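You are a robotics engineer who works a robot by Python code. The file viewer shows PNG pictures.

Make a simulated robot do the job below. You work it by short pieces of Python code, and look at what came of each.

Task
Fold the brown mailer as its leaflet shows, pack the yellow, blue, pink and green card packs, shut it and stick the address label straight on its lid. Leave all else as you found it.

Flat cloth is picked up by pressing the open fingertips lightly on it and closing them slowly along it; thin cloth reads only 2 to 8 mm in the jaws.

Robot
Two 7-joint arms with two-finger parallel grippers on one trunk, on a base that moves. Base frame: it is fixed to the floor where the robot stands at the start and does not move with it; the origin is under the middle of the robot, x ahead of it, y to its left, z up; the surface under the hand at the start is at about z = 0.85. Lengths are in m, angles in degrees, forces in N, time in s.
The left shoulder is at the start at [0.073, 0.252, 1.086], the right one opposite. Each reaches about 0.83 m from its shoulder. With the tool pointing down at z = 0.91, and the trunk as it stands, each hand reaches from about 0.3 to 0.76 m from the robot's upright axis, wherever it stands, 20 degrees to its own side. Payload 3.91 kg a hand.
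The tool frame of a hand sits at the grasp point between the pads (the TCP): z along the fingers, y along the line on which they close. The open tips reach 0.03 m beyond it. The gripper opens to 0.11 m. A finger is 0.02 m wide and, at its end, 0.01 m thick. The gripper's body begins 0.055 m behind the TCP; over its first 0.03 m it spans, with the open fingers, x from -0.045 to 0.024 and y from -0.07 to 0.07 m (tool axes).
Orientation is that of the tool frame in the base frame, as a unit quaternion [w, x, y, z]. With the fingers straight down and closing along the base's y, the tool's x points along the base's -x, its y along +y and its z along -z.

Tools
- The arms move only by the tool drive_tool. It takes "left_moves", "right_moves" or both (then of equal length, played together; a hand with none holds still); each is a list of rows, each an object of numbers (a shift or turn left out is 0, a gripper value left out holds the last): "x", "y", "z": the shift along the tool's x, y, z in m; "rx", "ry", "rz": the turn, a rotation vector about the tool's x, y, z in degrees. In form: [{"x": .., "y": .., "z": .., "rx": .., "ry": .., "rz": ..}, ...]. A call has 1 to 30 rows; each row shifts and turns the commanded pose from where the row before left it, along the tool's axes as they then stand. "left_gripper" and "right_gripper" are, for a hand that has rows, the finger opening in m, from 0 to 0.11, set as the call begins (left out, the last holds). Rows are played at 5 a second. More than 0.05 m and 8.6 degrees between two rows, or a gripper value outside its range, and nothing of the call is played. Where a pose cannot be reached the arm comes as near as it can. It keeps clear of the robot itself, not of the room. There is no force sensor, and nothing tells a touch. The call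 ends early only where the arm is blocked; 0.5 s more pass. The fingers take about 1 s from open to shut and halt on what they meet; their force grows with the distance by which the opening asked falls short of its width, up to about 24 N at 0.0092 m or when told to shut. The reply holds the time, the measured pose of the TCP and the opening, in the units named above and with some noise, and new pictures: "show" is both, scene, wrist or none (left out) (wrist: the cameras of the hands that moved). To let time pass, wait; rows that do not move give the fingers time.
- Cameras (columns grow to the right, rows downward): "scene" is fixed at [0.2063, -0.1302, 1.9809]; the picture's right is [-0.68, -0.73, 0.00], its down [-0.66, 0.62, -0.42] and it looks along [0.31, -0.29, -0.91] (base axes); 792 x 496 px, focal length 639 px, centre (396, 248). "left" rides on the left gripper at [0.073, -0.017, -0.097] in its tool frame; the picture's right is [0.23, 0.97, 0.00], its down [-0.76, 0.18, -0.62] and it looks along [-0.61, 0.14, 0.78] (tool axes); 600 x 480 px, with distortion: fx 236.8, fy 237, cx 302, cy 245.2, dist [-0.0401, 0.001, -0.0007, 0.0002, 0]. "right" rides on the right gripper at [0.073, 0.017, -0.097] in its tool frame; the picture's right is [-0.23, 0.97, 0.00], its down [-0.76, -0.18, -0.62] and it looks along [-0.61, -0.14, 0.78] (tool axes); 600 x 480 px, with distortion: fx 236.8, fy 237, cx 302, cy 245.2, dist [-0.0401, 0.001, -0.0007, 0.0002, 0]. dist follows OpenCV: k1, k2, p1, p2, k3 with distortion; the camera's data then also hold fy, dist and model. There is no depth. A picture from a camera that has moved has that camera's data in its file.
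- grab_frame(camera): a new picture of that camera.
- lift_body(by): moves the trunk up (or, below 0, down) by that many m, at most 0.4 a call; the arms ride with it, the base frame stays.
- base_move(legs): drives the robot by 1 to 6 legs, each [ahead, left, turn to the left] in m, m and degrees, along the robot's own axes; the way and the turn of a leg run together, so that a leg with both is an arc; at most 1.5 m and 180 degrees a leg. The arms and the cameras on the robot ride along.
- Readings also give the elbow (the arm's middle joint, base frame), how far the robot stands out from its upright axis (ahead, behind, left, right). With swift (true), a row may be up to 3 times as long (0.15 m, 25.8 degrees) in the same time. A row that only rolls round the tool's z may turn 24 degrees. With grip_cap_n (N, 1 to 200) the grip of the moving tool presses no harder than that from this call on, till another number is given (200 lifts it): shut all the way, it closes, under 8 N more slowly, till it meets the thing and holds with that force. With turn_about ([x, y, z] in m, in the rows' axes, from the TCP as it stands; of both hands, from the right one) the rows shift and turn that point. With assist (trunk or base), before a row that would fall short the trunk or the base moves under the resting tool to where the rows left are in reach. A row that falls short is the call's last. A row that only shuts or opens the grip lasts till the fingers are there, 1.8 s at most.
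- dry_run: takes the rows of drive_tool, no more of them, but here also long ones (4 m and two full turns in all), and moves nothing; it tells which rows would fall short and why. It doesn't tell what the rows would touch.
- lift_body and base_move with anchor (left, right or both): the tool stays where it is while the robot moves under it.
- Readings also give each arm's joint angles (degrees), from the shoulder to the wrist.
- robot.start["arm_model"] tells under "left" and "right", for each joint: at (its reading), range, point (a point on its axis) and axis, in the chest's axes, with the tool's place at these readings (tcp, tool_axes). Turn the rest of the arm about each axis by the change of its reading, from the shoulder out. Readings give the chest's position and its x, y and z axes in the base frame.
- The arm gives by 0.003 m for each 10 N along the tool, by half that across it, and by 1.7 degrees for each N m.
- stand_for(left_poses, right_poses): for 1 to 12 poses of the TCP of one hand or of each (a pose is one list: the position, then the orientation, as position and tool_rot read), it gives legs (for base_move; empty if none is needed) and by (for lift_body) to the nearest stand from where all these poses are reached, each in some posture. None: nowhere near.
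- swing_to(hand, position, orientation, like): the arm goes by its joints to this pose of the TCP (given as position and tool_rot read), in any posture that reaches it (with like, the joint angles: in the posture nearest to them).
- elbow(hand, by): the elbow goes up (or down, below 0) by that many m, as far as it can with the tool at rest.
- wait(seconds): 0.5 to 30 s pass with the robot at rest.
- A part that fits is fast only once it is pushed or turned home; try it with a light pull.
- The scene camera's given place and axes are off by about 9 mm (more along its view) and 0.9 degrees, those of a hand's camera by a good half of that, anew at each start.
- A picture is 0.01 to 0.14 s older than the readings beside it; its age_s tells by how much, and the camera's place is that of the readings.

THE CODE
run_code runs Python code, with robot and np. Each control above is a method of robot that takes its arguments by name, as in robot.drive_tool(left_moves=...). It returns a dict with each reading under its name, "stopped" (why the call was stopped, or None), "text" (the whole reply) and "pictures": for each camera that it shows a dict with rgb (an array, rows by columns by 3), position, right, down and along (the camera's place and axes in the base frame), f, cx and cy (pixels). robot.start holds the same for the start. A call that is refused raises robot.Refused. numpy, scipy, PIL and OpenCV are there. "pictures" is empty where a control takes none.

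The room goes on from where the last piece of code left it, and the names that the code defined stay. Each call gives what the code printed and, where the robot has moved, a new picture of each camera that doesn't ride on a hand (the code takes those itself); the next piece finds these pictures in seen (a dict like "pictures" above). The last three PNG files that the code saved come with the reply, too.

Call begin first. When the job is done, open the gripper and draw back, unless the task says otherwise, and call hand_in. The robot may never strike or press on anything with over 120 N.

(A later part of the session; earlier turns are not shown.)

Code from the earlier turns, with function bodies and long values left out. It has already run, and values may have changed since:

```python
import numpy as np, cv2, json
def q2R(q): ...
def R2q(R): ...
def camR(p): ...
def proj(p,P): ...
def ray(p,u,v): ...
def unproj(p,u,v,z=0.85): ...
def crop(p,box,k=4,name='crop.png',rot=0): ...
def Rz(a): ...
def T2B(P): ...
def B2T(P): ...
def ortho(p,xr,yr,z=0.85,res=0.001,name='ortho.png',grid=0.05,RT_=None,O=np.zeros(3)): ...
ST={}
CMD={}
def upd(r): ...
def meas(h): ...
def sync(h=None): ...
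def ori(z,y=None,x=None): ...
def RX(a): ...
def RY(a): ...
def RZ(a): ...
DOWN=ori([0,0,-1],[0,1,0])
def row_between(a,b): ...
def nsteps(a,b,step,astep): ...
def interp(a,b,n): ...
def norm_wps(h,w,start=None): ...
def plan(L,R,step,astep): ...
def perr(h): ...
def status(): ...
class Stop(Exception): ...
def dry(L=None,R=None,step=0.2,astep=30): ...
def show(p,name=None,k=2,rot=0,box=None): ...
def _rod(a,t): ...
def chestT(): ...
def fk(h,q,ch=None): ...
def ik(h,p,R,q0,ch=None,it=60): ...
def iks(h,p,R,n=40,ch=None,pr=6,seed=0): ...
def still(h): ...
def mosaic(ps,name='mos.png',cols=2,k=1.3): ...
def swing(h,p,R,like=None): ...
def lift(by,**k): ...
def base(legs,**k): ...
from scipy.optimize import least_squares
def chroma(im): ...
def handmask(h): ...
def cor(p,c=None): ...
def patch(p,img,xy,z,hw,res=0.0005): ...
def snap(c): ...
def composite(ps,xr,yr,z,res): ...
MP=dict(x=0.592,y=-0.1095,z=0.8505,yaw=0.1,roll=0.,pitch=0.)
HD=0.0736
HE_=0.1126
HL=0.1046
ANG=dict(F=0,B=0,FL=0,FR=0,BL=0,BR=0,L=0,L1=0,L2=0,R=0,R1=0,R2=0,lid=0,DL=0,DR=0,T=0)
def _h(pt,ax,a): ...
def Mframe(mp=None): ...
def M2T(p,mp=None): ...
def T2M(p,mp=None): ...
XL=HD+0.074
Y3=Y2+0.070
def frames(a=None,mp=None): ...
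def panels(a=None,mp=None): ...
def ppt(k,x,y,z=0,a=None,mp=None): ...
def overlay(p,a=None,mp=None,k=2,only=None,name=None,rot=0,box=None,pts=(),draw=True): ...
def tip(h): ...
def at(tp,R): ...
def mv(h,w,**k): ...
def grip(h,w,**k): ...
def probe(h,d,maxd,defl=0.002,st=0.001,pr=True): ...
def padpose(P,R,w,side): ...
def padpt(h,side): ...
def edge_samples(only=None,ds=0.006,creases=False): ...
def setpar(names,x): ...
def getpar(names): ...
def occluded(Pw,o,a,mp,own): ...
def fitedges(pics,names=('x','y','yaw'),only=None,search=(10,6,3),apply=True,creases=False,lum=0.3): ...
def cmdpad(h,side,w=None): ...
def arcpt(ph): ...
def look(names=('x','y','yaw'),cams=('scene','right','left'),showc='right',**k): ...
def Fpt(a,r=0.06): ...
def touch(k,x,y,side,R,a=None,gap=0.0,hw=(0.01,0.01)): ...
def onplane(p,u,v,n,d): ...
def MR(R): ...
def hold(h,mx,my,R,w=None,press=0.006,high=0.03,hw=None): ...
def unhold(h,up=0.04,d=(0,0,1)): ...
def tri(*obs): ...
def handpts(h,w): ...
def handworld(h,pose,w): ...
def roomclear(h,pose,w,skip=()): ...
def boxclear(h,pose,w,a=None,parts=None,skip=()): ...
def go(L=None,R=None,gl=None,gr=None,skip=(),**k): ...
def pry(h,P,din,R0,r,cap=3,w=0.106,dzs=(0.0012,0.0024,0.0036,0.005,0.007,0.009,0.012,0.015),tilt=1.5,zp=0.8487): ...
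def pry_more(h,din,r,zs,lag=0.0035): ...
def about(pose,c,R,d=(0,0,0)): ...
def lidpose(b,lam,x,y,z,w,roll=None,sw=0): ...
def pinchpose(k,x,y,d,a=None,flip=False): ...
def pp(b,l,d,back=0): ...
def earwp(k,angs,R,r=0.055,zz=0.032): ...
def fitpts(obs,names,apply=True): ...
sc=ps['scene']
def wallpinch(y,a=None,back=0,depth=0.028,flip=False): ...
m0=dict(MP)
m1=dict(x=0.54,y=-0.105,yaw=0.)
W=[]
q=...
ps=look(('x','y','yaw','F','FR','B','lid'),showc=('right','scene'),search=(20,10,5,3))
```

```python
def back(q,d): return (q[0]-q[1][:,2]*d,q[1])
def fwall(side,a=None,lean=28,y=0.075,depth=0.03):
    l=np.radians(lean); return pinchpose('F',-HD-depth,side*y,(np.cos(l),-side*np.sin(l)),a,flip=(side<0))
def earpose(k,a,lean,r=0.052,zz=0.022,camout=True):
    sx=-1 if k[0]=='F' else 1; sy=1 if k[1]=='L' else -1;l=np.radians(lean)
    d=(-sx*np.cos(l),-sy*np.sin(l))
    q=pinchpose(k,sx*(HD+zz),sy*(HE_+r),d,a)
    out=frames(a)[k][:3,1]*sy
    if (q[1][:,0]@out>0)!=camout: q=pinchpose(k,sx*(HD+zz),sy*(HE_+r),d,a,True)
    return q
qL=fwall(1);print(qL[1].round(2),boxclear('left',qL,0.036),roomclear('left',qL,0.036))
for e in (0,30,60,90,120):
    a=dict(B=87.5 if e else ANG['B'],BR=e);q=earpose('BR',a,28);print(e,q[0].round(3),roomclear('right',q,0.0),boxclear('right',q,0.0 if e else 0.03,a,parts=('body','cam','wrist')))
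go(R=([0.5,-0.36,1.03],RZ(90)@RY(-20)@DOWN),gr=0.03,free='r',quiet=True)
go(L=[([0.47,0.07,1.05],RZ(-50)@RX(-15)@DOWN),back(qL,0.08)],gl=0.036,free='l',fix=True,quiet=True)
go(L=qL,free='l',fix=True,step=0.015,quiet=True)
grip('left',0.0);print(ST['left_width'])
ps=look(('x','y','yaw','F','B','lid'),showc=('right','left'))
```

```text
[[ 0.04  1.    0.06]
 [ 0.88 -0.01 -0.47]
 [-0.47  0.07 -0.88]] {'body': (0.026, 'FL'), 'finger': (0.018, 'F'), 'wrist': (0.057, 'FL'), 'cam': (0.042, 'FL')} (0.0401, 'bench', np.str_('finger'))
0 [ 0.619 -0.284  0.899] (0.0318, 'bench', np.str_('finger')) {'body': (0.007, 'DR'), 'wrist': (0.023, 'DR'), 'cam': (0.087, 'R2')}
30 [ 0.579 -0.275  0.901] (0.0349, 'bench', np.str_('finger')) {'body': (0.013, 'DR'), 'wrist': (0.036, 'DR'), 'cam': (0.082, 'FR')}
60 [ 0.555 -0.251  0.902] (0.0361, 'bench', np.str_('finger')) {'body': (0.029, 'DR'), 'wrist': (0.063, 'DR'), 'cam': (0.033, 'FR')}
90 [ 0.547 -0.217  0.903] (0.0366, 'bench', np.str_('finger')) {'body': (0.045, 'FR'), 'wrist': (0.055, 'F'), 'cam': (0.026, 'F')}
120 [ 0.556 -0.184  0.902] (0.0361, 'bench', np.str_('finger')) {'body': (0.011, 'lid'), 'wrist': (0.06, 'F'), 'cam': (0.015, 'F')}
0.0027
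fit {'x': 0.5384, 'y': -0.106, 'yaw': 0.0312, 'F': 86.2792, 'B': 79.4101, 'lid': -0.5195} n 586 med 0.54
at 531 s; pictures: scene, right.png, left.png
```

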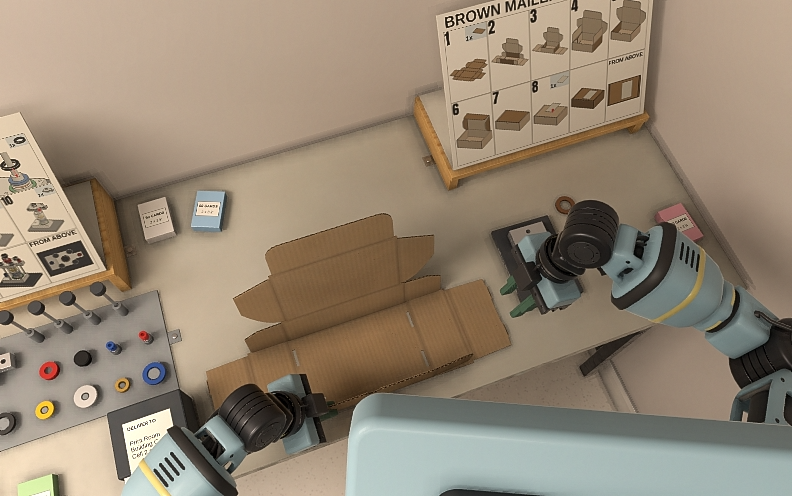

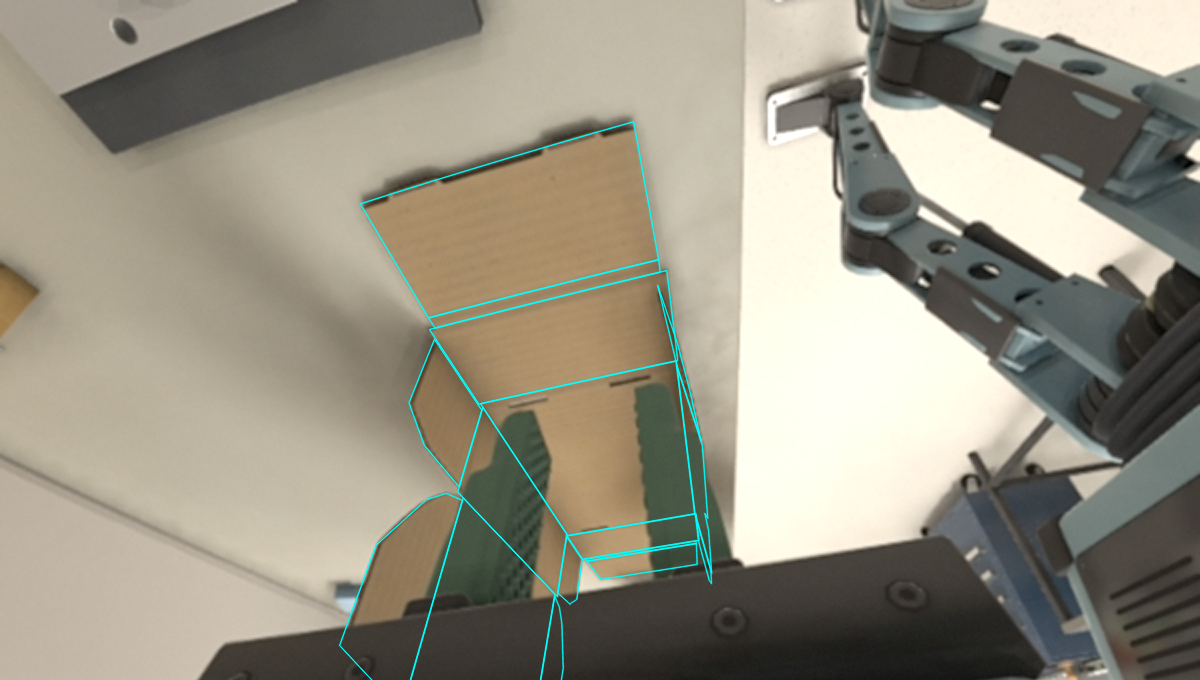

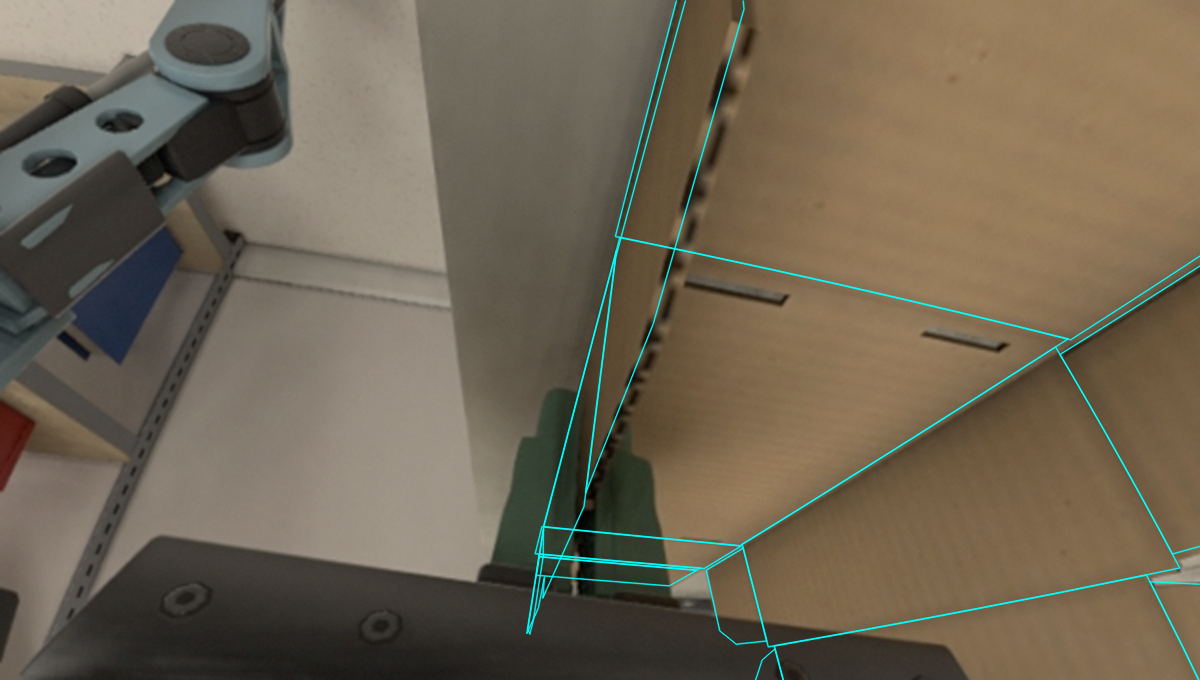

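```python
q=earpose('BR',None,30,r=0.053)
go(R=[(q[0]+[-0.02,-0.07,0.06],q[1]),(q[0]+[0,-0.045,0.02],q[1])],free='r',fix=True,quiet=True)
go(R=q,free='r',fix=True,step=0.012,quiet=True)
grip('right',0.0);print(ST['right_width'])
ep=lambda b,e: earpose('BR',dict(B=b,BR=e),30,r=0.053)
go(R=[ep(83,0),ep(87,0)]+[ep(87,e) for e in range(6,61,6)])
ANG.update(B=87,BR=60)
ps=look(('x','y','yaw','B','lid','BR'),showc=('right','left'))
```

```text
0.0024
left pos [ 0.4602 -0.0162  0.9079] err mm [-1.  -1.   0.2] deg [-0.5  0.2 -0. ] w 0.0027 q [62.0, 41.6, -76.6, 108.4, 71.9, -60.6, -30.3] elb [0.3  0.34 1.1 ]
right pos [ 0.554  -0.2552  0.9055] err mm [-1.8 -2.7  3.2] deg [ 0.2  0.1 -0. ] w 0.0026 q [51.3, 35.6, -59.3, 102.0, 43.9, -70.6, 26.0] elb [ 0.29 -0.54  1.06]
fit {'x': 0.5377, 'y': -0.1064, 'yaw': -0.4412, 'B': 87.3229, 'lid': -1.8616, 'BR': 59.7133} n 438 med 0.60
at 538 s; pictures: scene, right.png, left.png
```

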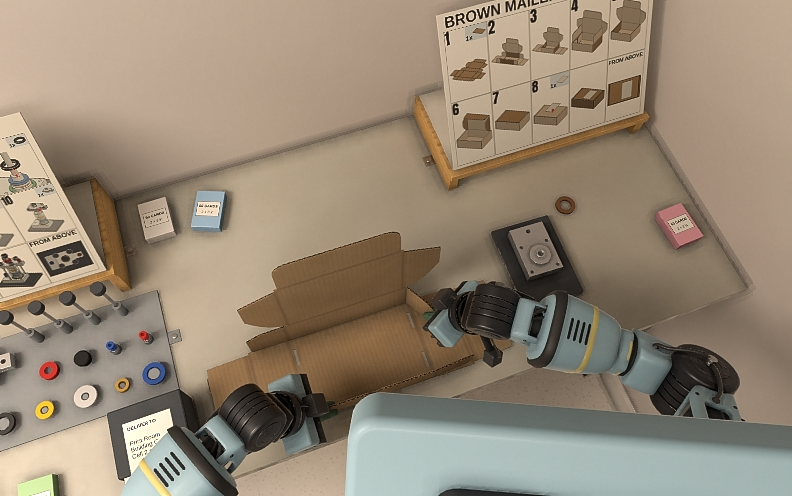

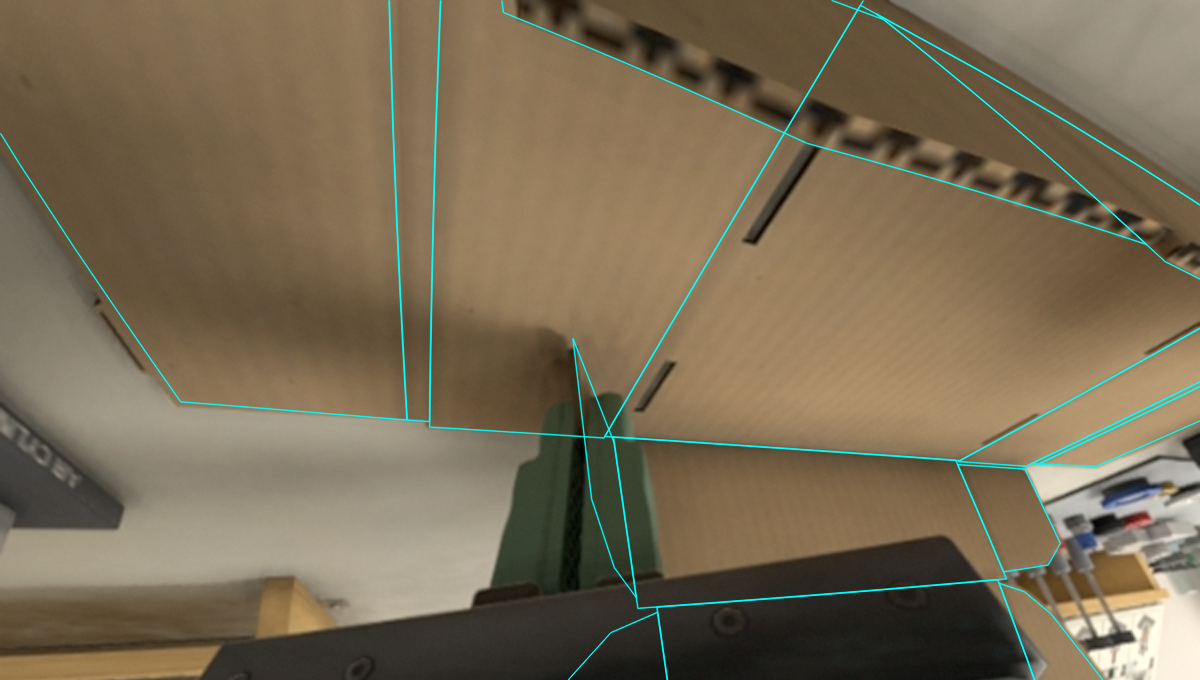

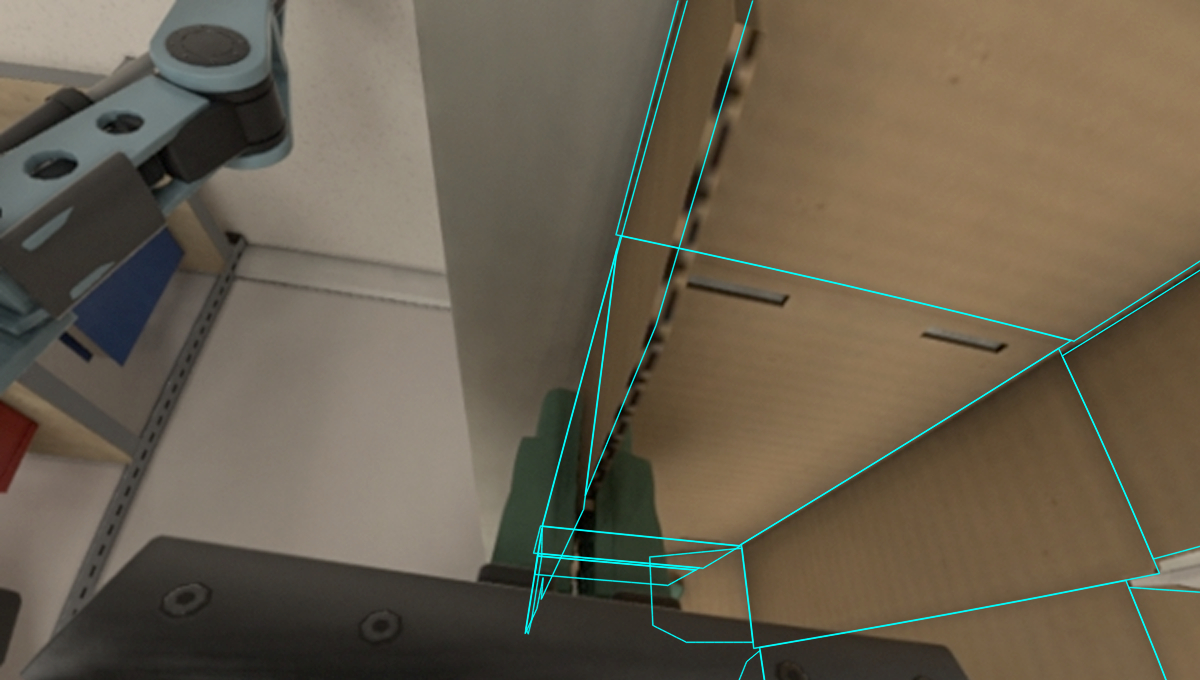

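```python
MP['yaw']=-0.2
def ep(b,e): q=earpose('BR',dict(B=b,BR=e),30,r=0.053); return (q[0]+[0.001,0.0015,-0.002],q[1])
go(R=[ep(87.5,e) for e in range(66,121,6)])
ANG.update(BR=120)
ps=look(('x','y','yaw','B','BR'),showc=('right',))
upd(robot.wait(seconds=10))
go(R=[ep(88.5,e) for e in (112,104,96,92)],quiet=True)
grip('right',0.03)
go(R=back(CMD['right'],0.08),quiet=True)
ANG.update(BR=92)
ps=look(('x','y','yaw','B','lid','BR'),showc=('scene',));overlay(ps['right'],name='r2.png');
```

```text
left pos [ 0.4602 -0.016   0.9079] err mm [-1.  -0.8  0.2] deg [-0.6  0.1  0.2] w 0.0027 q [62.0, 41.7, -76.6, 108.5, 71.8, -60.6, -30.0] elb [0.29 0.34 1.1 ]
right pos [ 0.5553 -0.1838  0.9045] err mm [-0.  -0.3  4.7] deg [-0.1 -0.2 -0.3] w 0.0026 q [50.0, 8.4, -57.9, 88.7, 11.0, -103.5, 82.6] elb [ 0.31 -0.39  1.02]
fit {'x': 0.5385, 'y': -0.1064, 'yaw': 0.1065, 'B': 88.3422, 'BR': 121.5127} n 397 med 0.60
fit {'x': 0.538, 'y': -0.1067, 'yaw': 0.1149, 'B': 84.8201, 'lid': -2.0282, 'BR': 92.8837} n 502 med 0.73
at 554 s; pictures: scene, right.png, scene.png, r2.png
```

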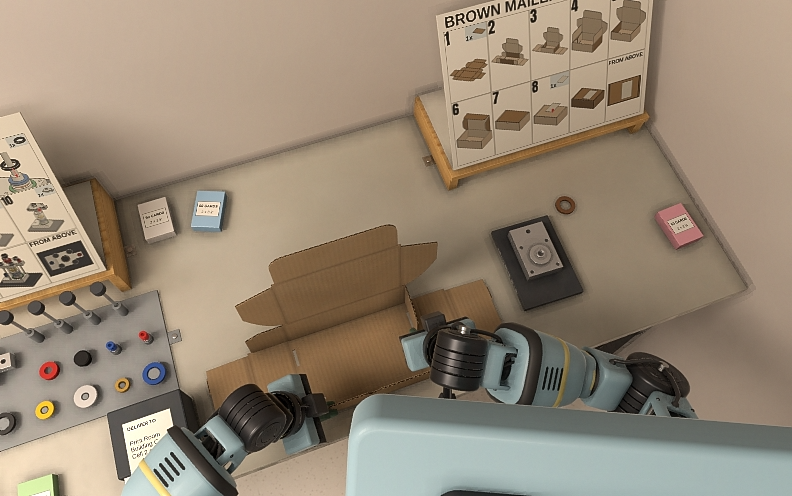

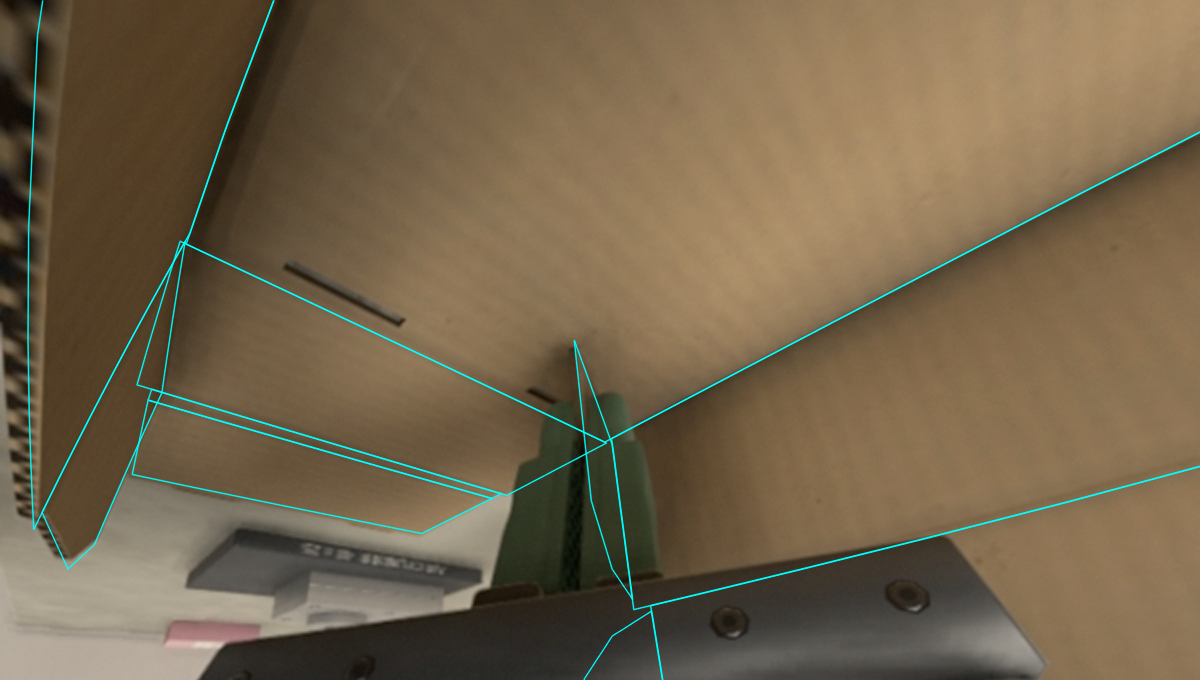

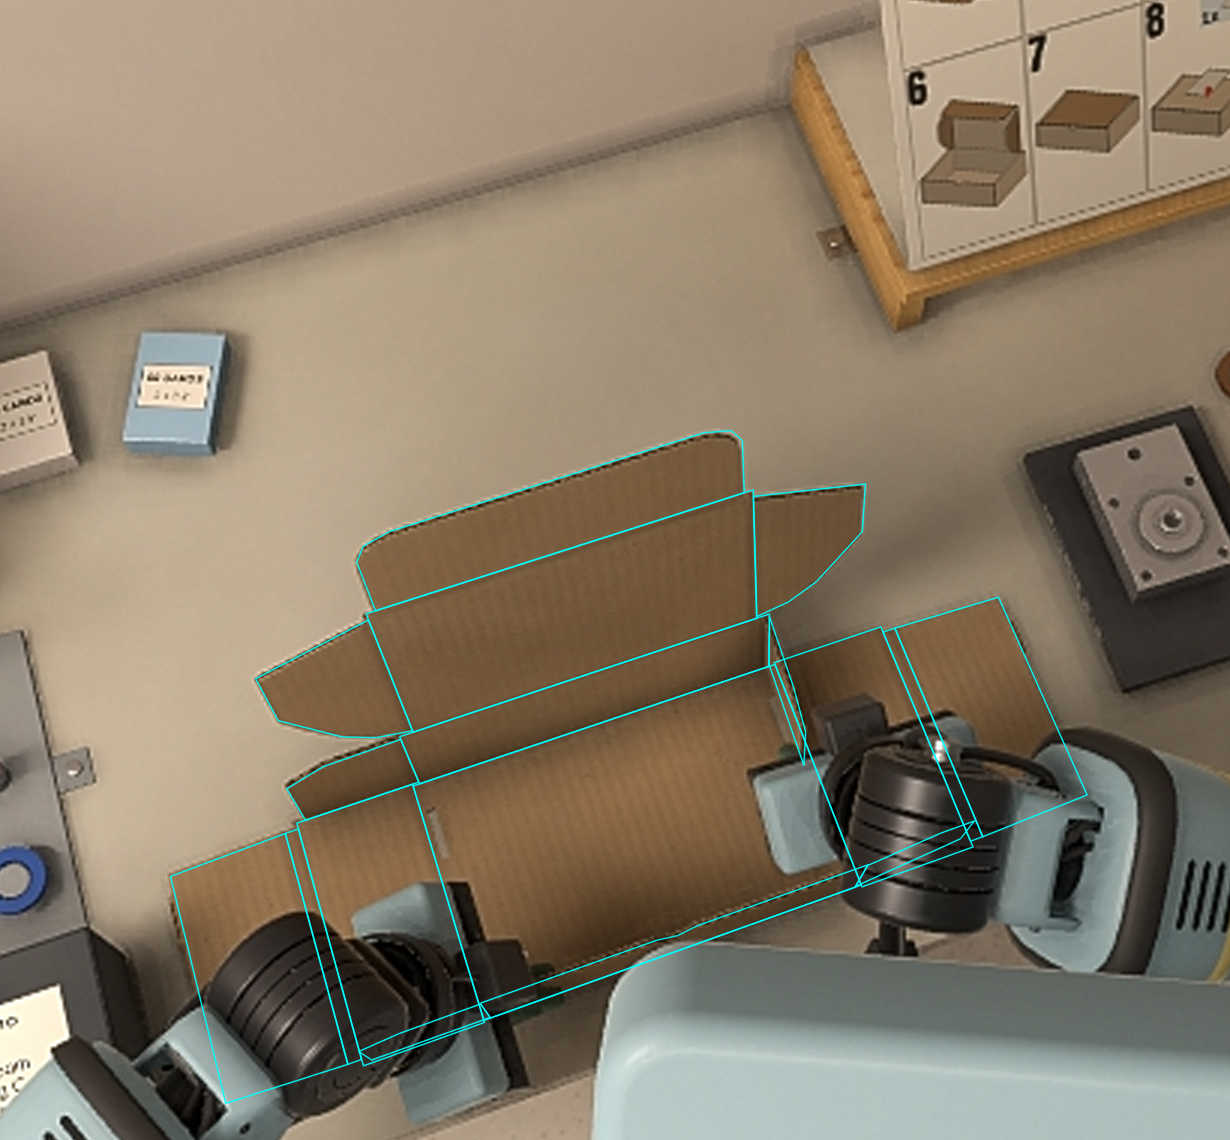

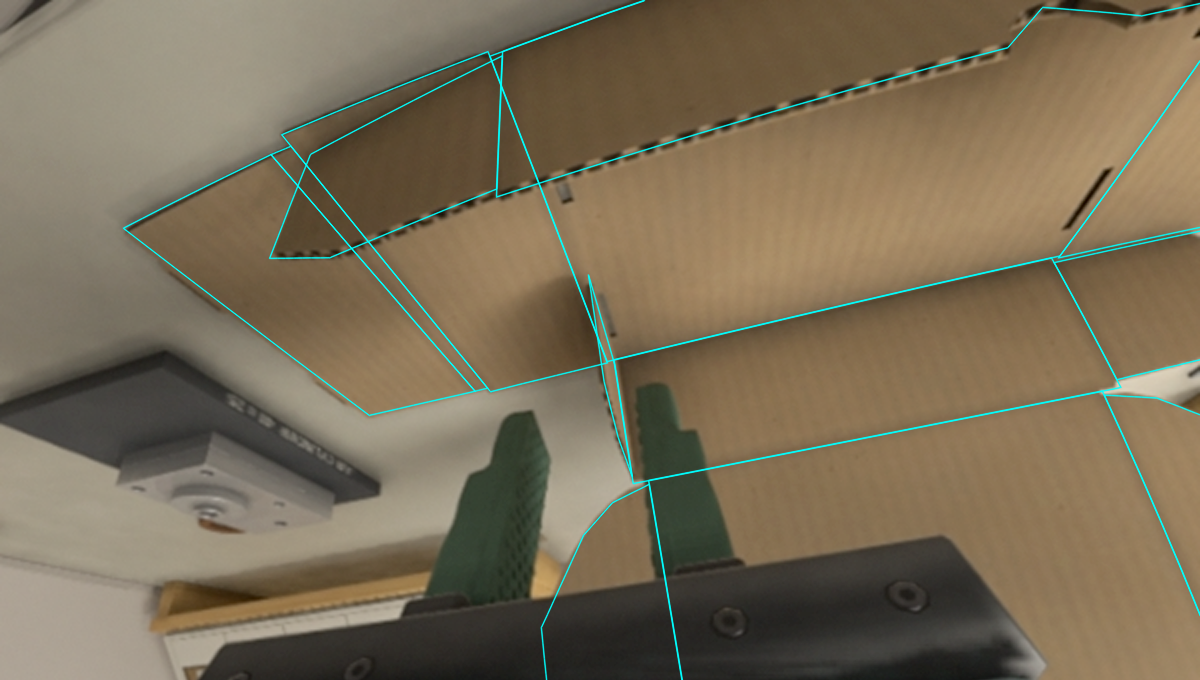

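```python
ANG['FR']=4
def fp(e,dz=0): q=earpose('FR',dict(FR=e),0,r=0.05,zz=0.028,camout=False); return (q[0]+[0,0,dz],q[1])
for e in (4,60,90,120): print(e,boxclear('right',fp(e),0.0,dict(FR=e),parts=('body','cam','wrist')))
go(R=[(CMD['right'][0]+[-0.01,-0.02,0.03],None),([0.47,-0.27,1.0],RZ(-45)@DOWN),back(fp(4),0.07)],free='r',fix=True)
ps=look(('x','y','yaw','F','FR','B','BR'),showc=('right',))
```

```text
4 {'body': (0.045, 'FR'), 'wrist': (0.075, 'FR'), 'cam': (0.068, 'F')}
60 {'body': (0.045, 'FR'), 'wrist': (0.075, 'FR'), 'cam': (0.069, 'F')}
90 {'body': (0.045, 'FR'), 'wrist': (0.074, 'T'), 'cam': (0.072, 'F')}
120 {'body': (0.041, 'F'), 'wrist': (0.075, 'FR'), 'cam': (0.074, 'F')}
left pos [ 0.4605 -0.0155  0.9087] err mm [-0.7 -0.3  1. ] deg [-0.4  0.3  0.1] w 0.0027 q [61.8, 41.6, -76.7, 108.2, 72.0, -60.5, -30.2] elb [0.29 0.34 1.1 ]
right pos [ 0.4606 -0.2701  0.9792] err mm [ 0.7 -0.7 -0.1] deg [ 0.1 -0.2  0. ] w 0.0303 q [63.0, 36.8, -63.9, 115.1, 62.5, -102.4, 154.1] elb [ 0.32 -0.54  1.11]
fit {'x': 0.5379, 'y': -0.106, 'yaw': 0.0605, 'F': 86.0125, 'FR': 5.3058, 'B': 83.755, 'BR': 94.0496} n 467 med 0.48
at 558 s; pictures: scene, right.png
```

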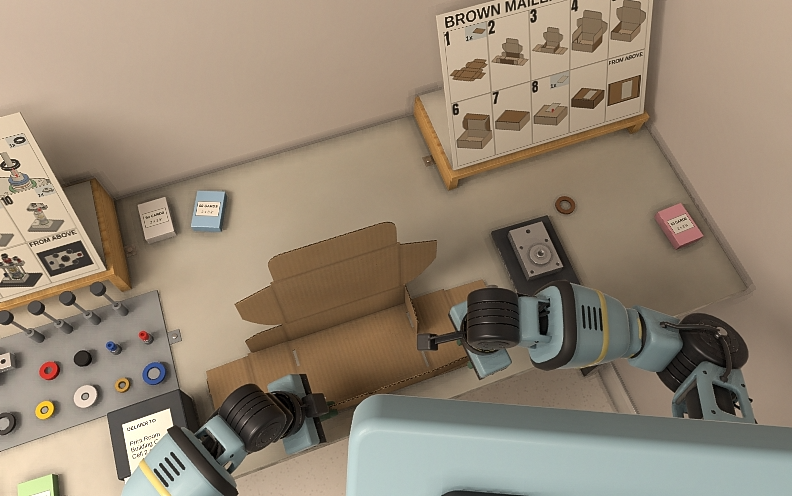

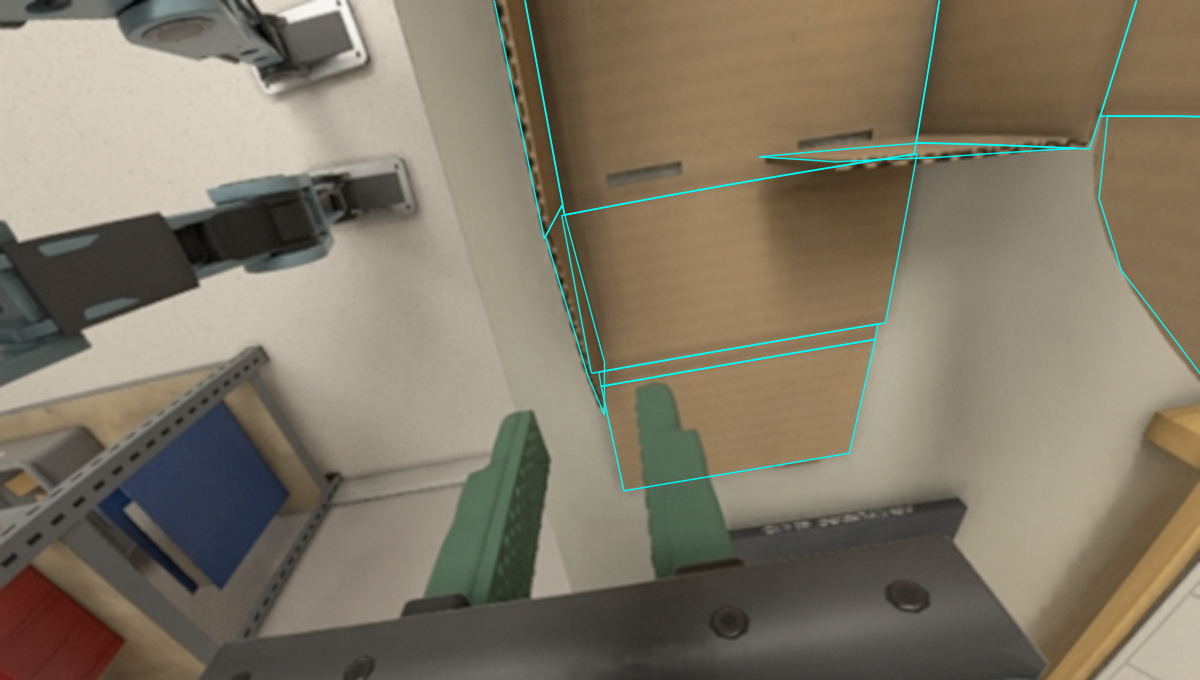

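```python
go(R=fp(5),free='r',fix=True,step=0.015,quiet=True)
grip('right',0.0);print(ST['right_width'])
go(R=[fp(e) for e in range(10,61,5)])
ANG['FR']=60
ps=look(('x','y','yaw','F','FR'),showc=())
go(R=[fp(e) for e in range(65,121,5)])
upd(robot.wait(seconds=10))
go(R=[fp(e) for e in (112,104,96,92)],quiet=True)
grip('right',0.03)
go(R=back(CMD['right'],0.08),quiet=True)
ANG['FR']=92
ps=look(('x','y','yaw','F','FR','B','BR'),showc=('right','scene'))
```

```text
0.0023
left pos [ 0.4604 -0.0159  0.9086] err mm [-0.9 -0.7  0.9] deg [-0.4 -0.2 -0.2] w 0.0027 q [61.9, 41.7, -76.7, 108.5, 71.5, -60.4, -30.3] elb [0.29 0.34 1.1 ]
right pos [ 0.5024 -0.2441  0.9133] err mm [-1.2 -0.5  1.1] deg [0.1 0.1 0. ] w 0.0023 q [68.1, 31.5, -77.5, 99.8, 60.8, -88.6, 95.5] elb [ 0.34 -0.51  1.11]
fit {'x': 0.537, 'y': -0.1072, 'yaw': -0.6165, 'F': 85.3296, 'FR': 67.7455} n 390 med 1.03
left pos [ 0.4609 -0.016   0.9078] err mm [-0.4 -0.8  0.1] deg [-0.5 -0.2 -0.5] w 0.0027 q [62.0, 41.6, -76.8, 108.6, 71.6, -60.5, -30.7] elb [0.29 0.34 1.1 ]
right pos [ 0.4991 -0.1944  0.9123] err mm [-1.7  0.  -0.3] deg [ 0.   0.2 -0.2] w 0.0023 q [74.6, 24.8, -86.1, 96.9, 63.7, -85.2, 43.5] elb [ 0.37 -0.48  1.13]
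fit {'x': 0.5382, 'y': -0.1056, 'yaw': -0.142, 'F': 86.6184, 'FR': 94.2195, 'B': 82.2735, 'BR': 91.1702} n 497 med 0.59
at 580 s; pictures: scene, right.png, scene.png
```

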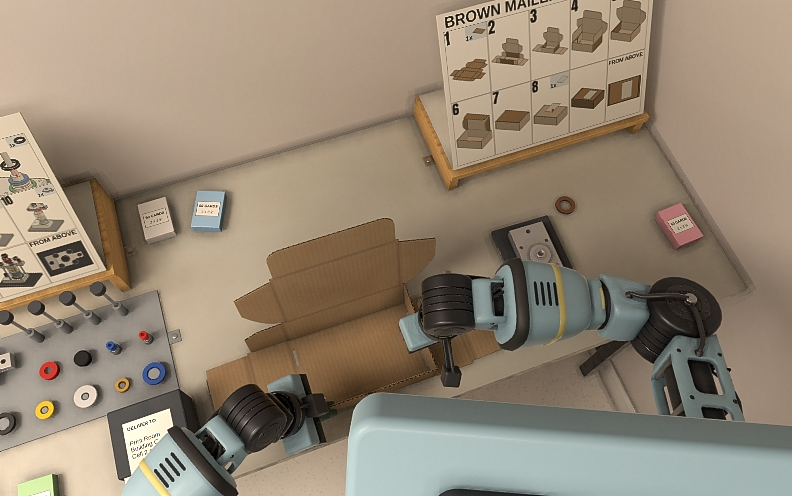

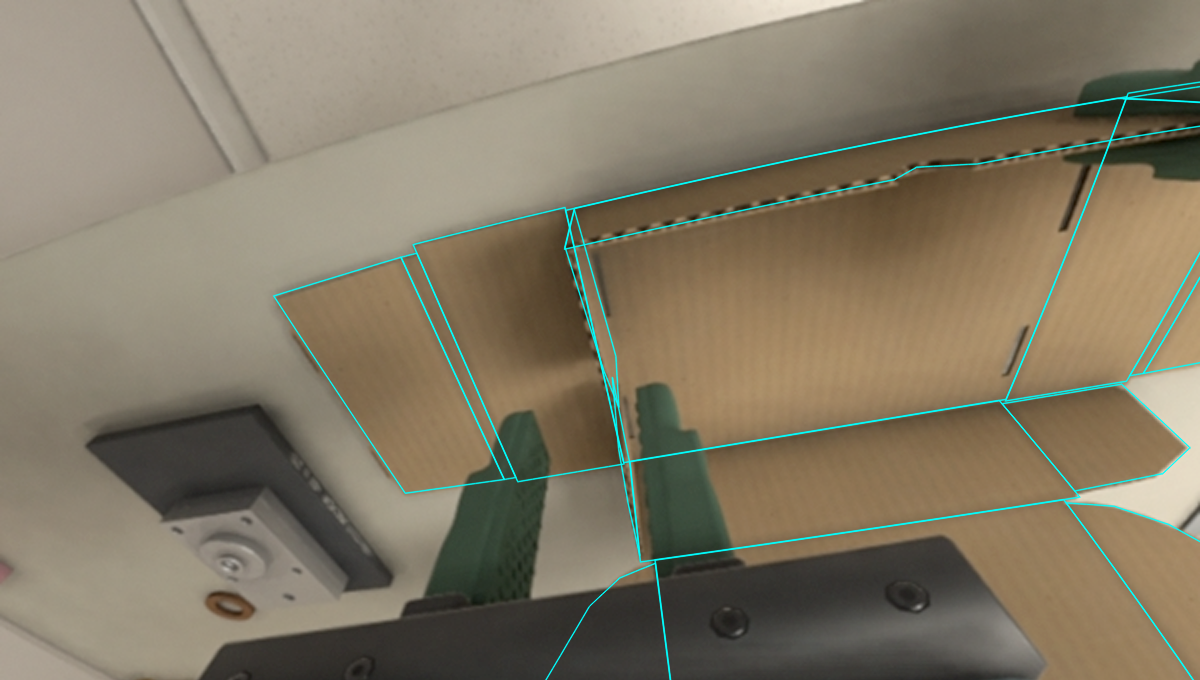

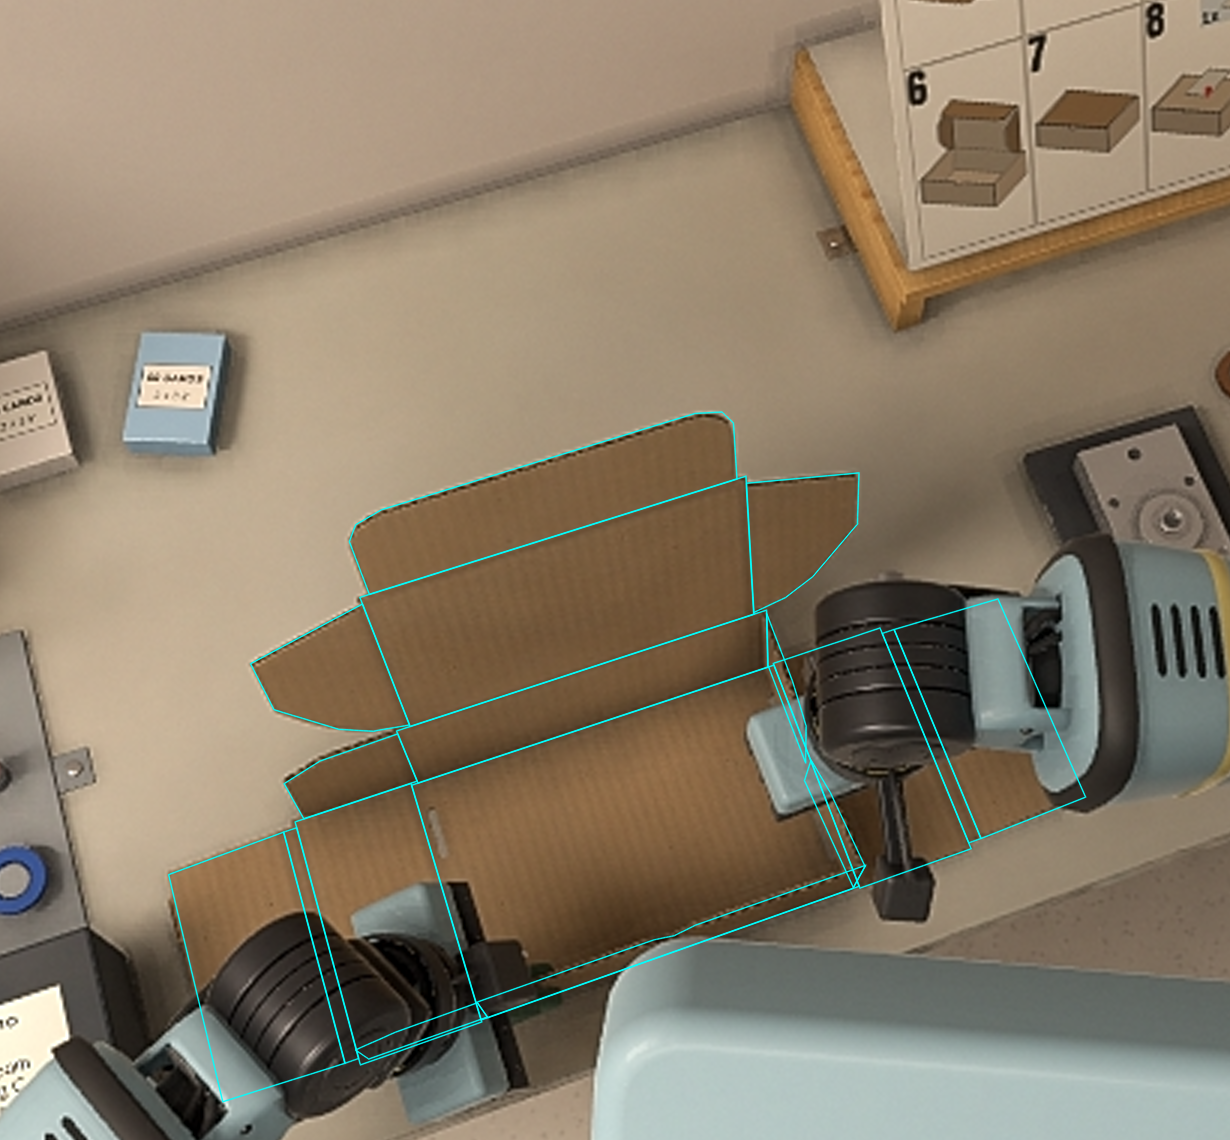

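```python
qR=fwall(-1,y=0.062);print(qR[1].round(2),boxclear('right',qR,0.03))
go(R=[([0.48,-0.25,1.02],RZ(45)@DOWN),back(qR,0.08)],free='r',fix=True,quiet=True)
go(R=qR,free='r',fix=True,step=0.015,quiet=True)
grip('right',0.0);print(ST['right_width'])
grip('left',0.03)
go(L=back(CMD['left'],0.09),quiet=True)
MP['y']-=0.03
go(R=fwall(-1,dict(F=88.5),y=0.062),step=0.008,quiet=True);ANG['F']=88.5
for e in (0,20,40,60,90,120):
    a=dict(B=87.5 if e else ANG['B'],BL=e);q=earpose('BL',a,30,r=0.053);print(e,q[0].round(3),roomclear('left',q,0.0),boxclear('left',q,0.0 if e else 0.03,a,parts=('body','cam','wrist')))
q=earpose('BL',None,30,r=0.053)
go(L=[(q[0]+[-0.05,0.06,0.09],q[1]),(q[0]+[0,0.04,0.03],q[1])],free='l',fix=True)
ps=look(('x','y','yaw','F','B','lid'),showc=('left',))
```

```text
[[ 0.03 -1.    0.05]
 [-0.88  0.    0.47]
 [-0.47 -0.06 -0.88]] {'body': (0.024, 'F'), 'finger': (0.015, 'FR'), 'wrist': (0.056, 'F'), 'cam': (0.071, 'F')}
0.0028
0 [0.619 0.045 0.899] (0.0152, 'disp', np.str_('cam')) {'body': (0.011, 'DL'), 'wrist': (0.03, 'DL'), 'cam': (0.083, 'L2')}
20 [0.591 0.041 0.9  ] (0.0198, 'disp', np.str_('cam')) {'body': (0.015, 'DL'), 'wrist': (0.037, 'DL'), 'cam': (0.08, 'L2')}
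40 [0.571 0.029 0.901] (0.0351, 'bench', np.str_('finger')) {'body': (0.024, 'DL'), 'wrist': (0.052, 'DL'), 'cam': (0.059, 'FL')}
60 [0.555 0.011 0.902] (0.0358, 'bench', np.str_('finger')) {'body': (0.024, 'F'), 'wrist': (0.061, 'FL'), 'cam': (0.031, 'FL')}
90 [ 0.546 -0.023  0.902] (0.0364, 'bench', np.str_('finger')) {'body': (0.04, 'F'), 'wrist': (0.05, 'F'), 'cam': (0.027, 'F')}
120 [ 0.555 -0.057  0.902] (0.0358, 'bench', np.str_('finger')) {'body': (0.016, 'lid'), 'wrist': (0.054, 'F'), 'cam': (0.01, 'F')}
left pos [0.6189 0.0862 0.9291] err mm [0.2 1.4 0.3] deg [ 0.3  0.3 -0. ] w 0.0298 q [72.7, 28.9, -69.2, 55.4, 98.2, -79.8, -69.0] elb [0.35 0.27 1.14]
right pos [ 0.4623 -0.2118  0.9088] err mm [-0.6 -0.2  1. ] deg [-0.2 -0.1 -0.1] w 0.0028 q [64.8, 41.9, -79.7, 107.4, 74.7, -59.9, -29.2] elb [ 0.3  -0.57  1.12]
fit {'x': 0.5362, 'y': -0.1349, 'yaw': -0.2133, 'F': 90.5775, 'B': 80.2425, 'lid': -0.4068} n 524 med 0.94
at 592 s; pictures: scene, left.png
```

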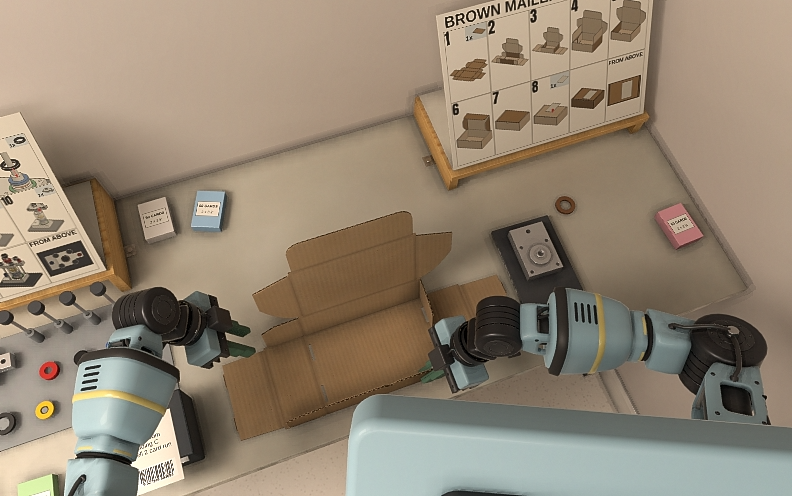

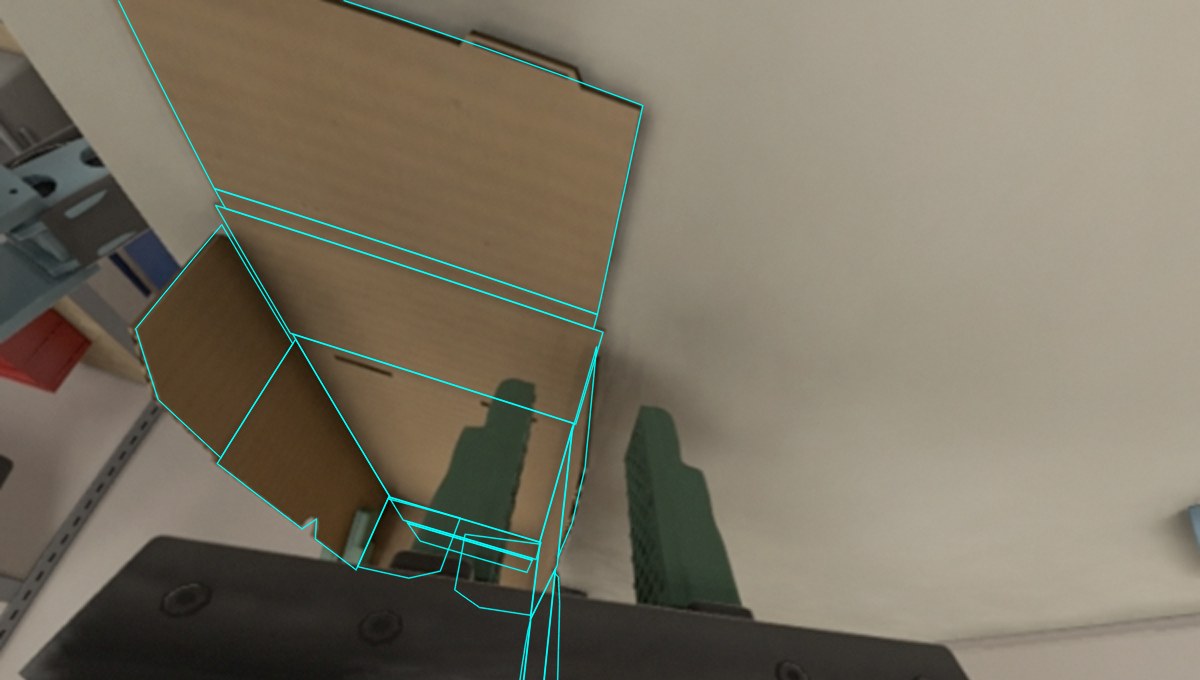

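```python
MP['x']=0.5375;ANG['F']=88.5
q=earpose('BL',None,30,r=0.053)
go(L=q,free='l',fix=True,step=0.012,quiet=True)
grip('left',0.0);print(ST['left_width'])
ep=lambda b,e: earpose('BL',dict(B=b,BL=e),30,r=0.053)
go(L=[ep(84,0),ep(88,0)]+[ep(88,e) for e in range(6,61,6)])
ANG.update(B=88,BL=60)
ps=look(('x','y','yaw','B','BL'),showc=())
go(L=[ep(88.5,e) for e in range(66,121,6)])
upd(robot.wait(seconds=10))
go(L=[ep(89.5,e) for e in (112,104,96,92)],quiet=True)
grip('left',0.03)
go(L=back(CMD['left'],0.08),quiet=True)
ANG.update(BL=92)
ps=look(('x','y','yaw','B','lid','BL','F'),showc=('left','scene'))
```

```text
0.0026
left pos [0.5536 0.0092 0.9024] err mm [-0.8 -2.5  1.1] deg [-0.  -0.5  0.5] w 0.0026 q [61.5, 36.5, -74.4, 101.7, 44.7, -64.0, 35.6] elb [0.31 0.31 1.09]
right pos [ 0.4618 -0.2133  0.9095] err mm [-1.1 -1.8  1.7] deg [-0.1 -0.1  0.1] w 0.0028 q [64.9, 42.0, -79.6, 107.6, 75.1, -60.1, -29.4] elb [ 0.31 -0.56  1.11]
fit {'x': 0.5383, 'y': -0.1352, 'yaw': -0.0176, 'B': 87.801, 'BL': 59.3281} n 421 med 0.78
left pos [ 0.5534 -0.0538  0.9028] err mm [-0.8  2.7  2. ] deg [ 0.1 -0.3  0.2] w 0.0026 q [57.9, 10.2, -69.9, 87.2, 20.5, -100.3, 92.4] elb [0.34 0.17 1.05]
right pos [ 0.4621 -0.2127  0.9095] err mm [-0.9 -1.2  1.7] deg [0.1 0.  0.3] w 0.0028 q [64.9, 41.9, -79.6, 107.4, 75.1, -60.1, -29.6] elb [ 0.3  -0.56  1.12]
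fit {'x': 0.5373, 'y': -0.1344, 'yaw': -0.2233, 'B': 85.7031, 'lid': -3.6219, 'BL': 96.9249, 'F': 89.0642} n 468 med 0.83
at 614 s; pictures: scene, left.png, scene.png
```

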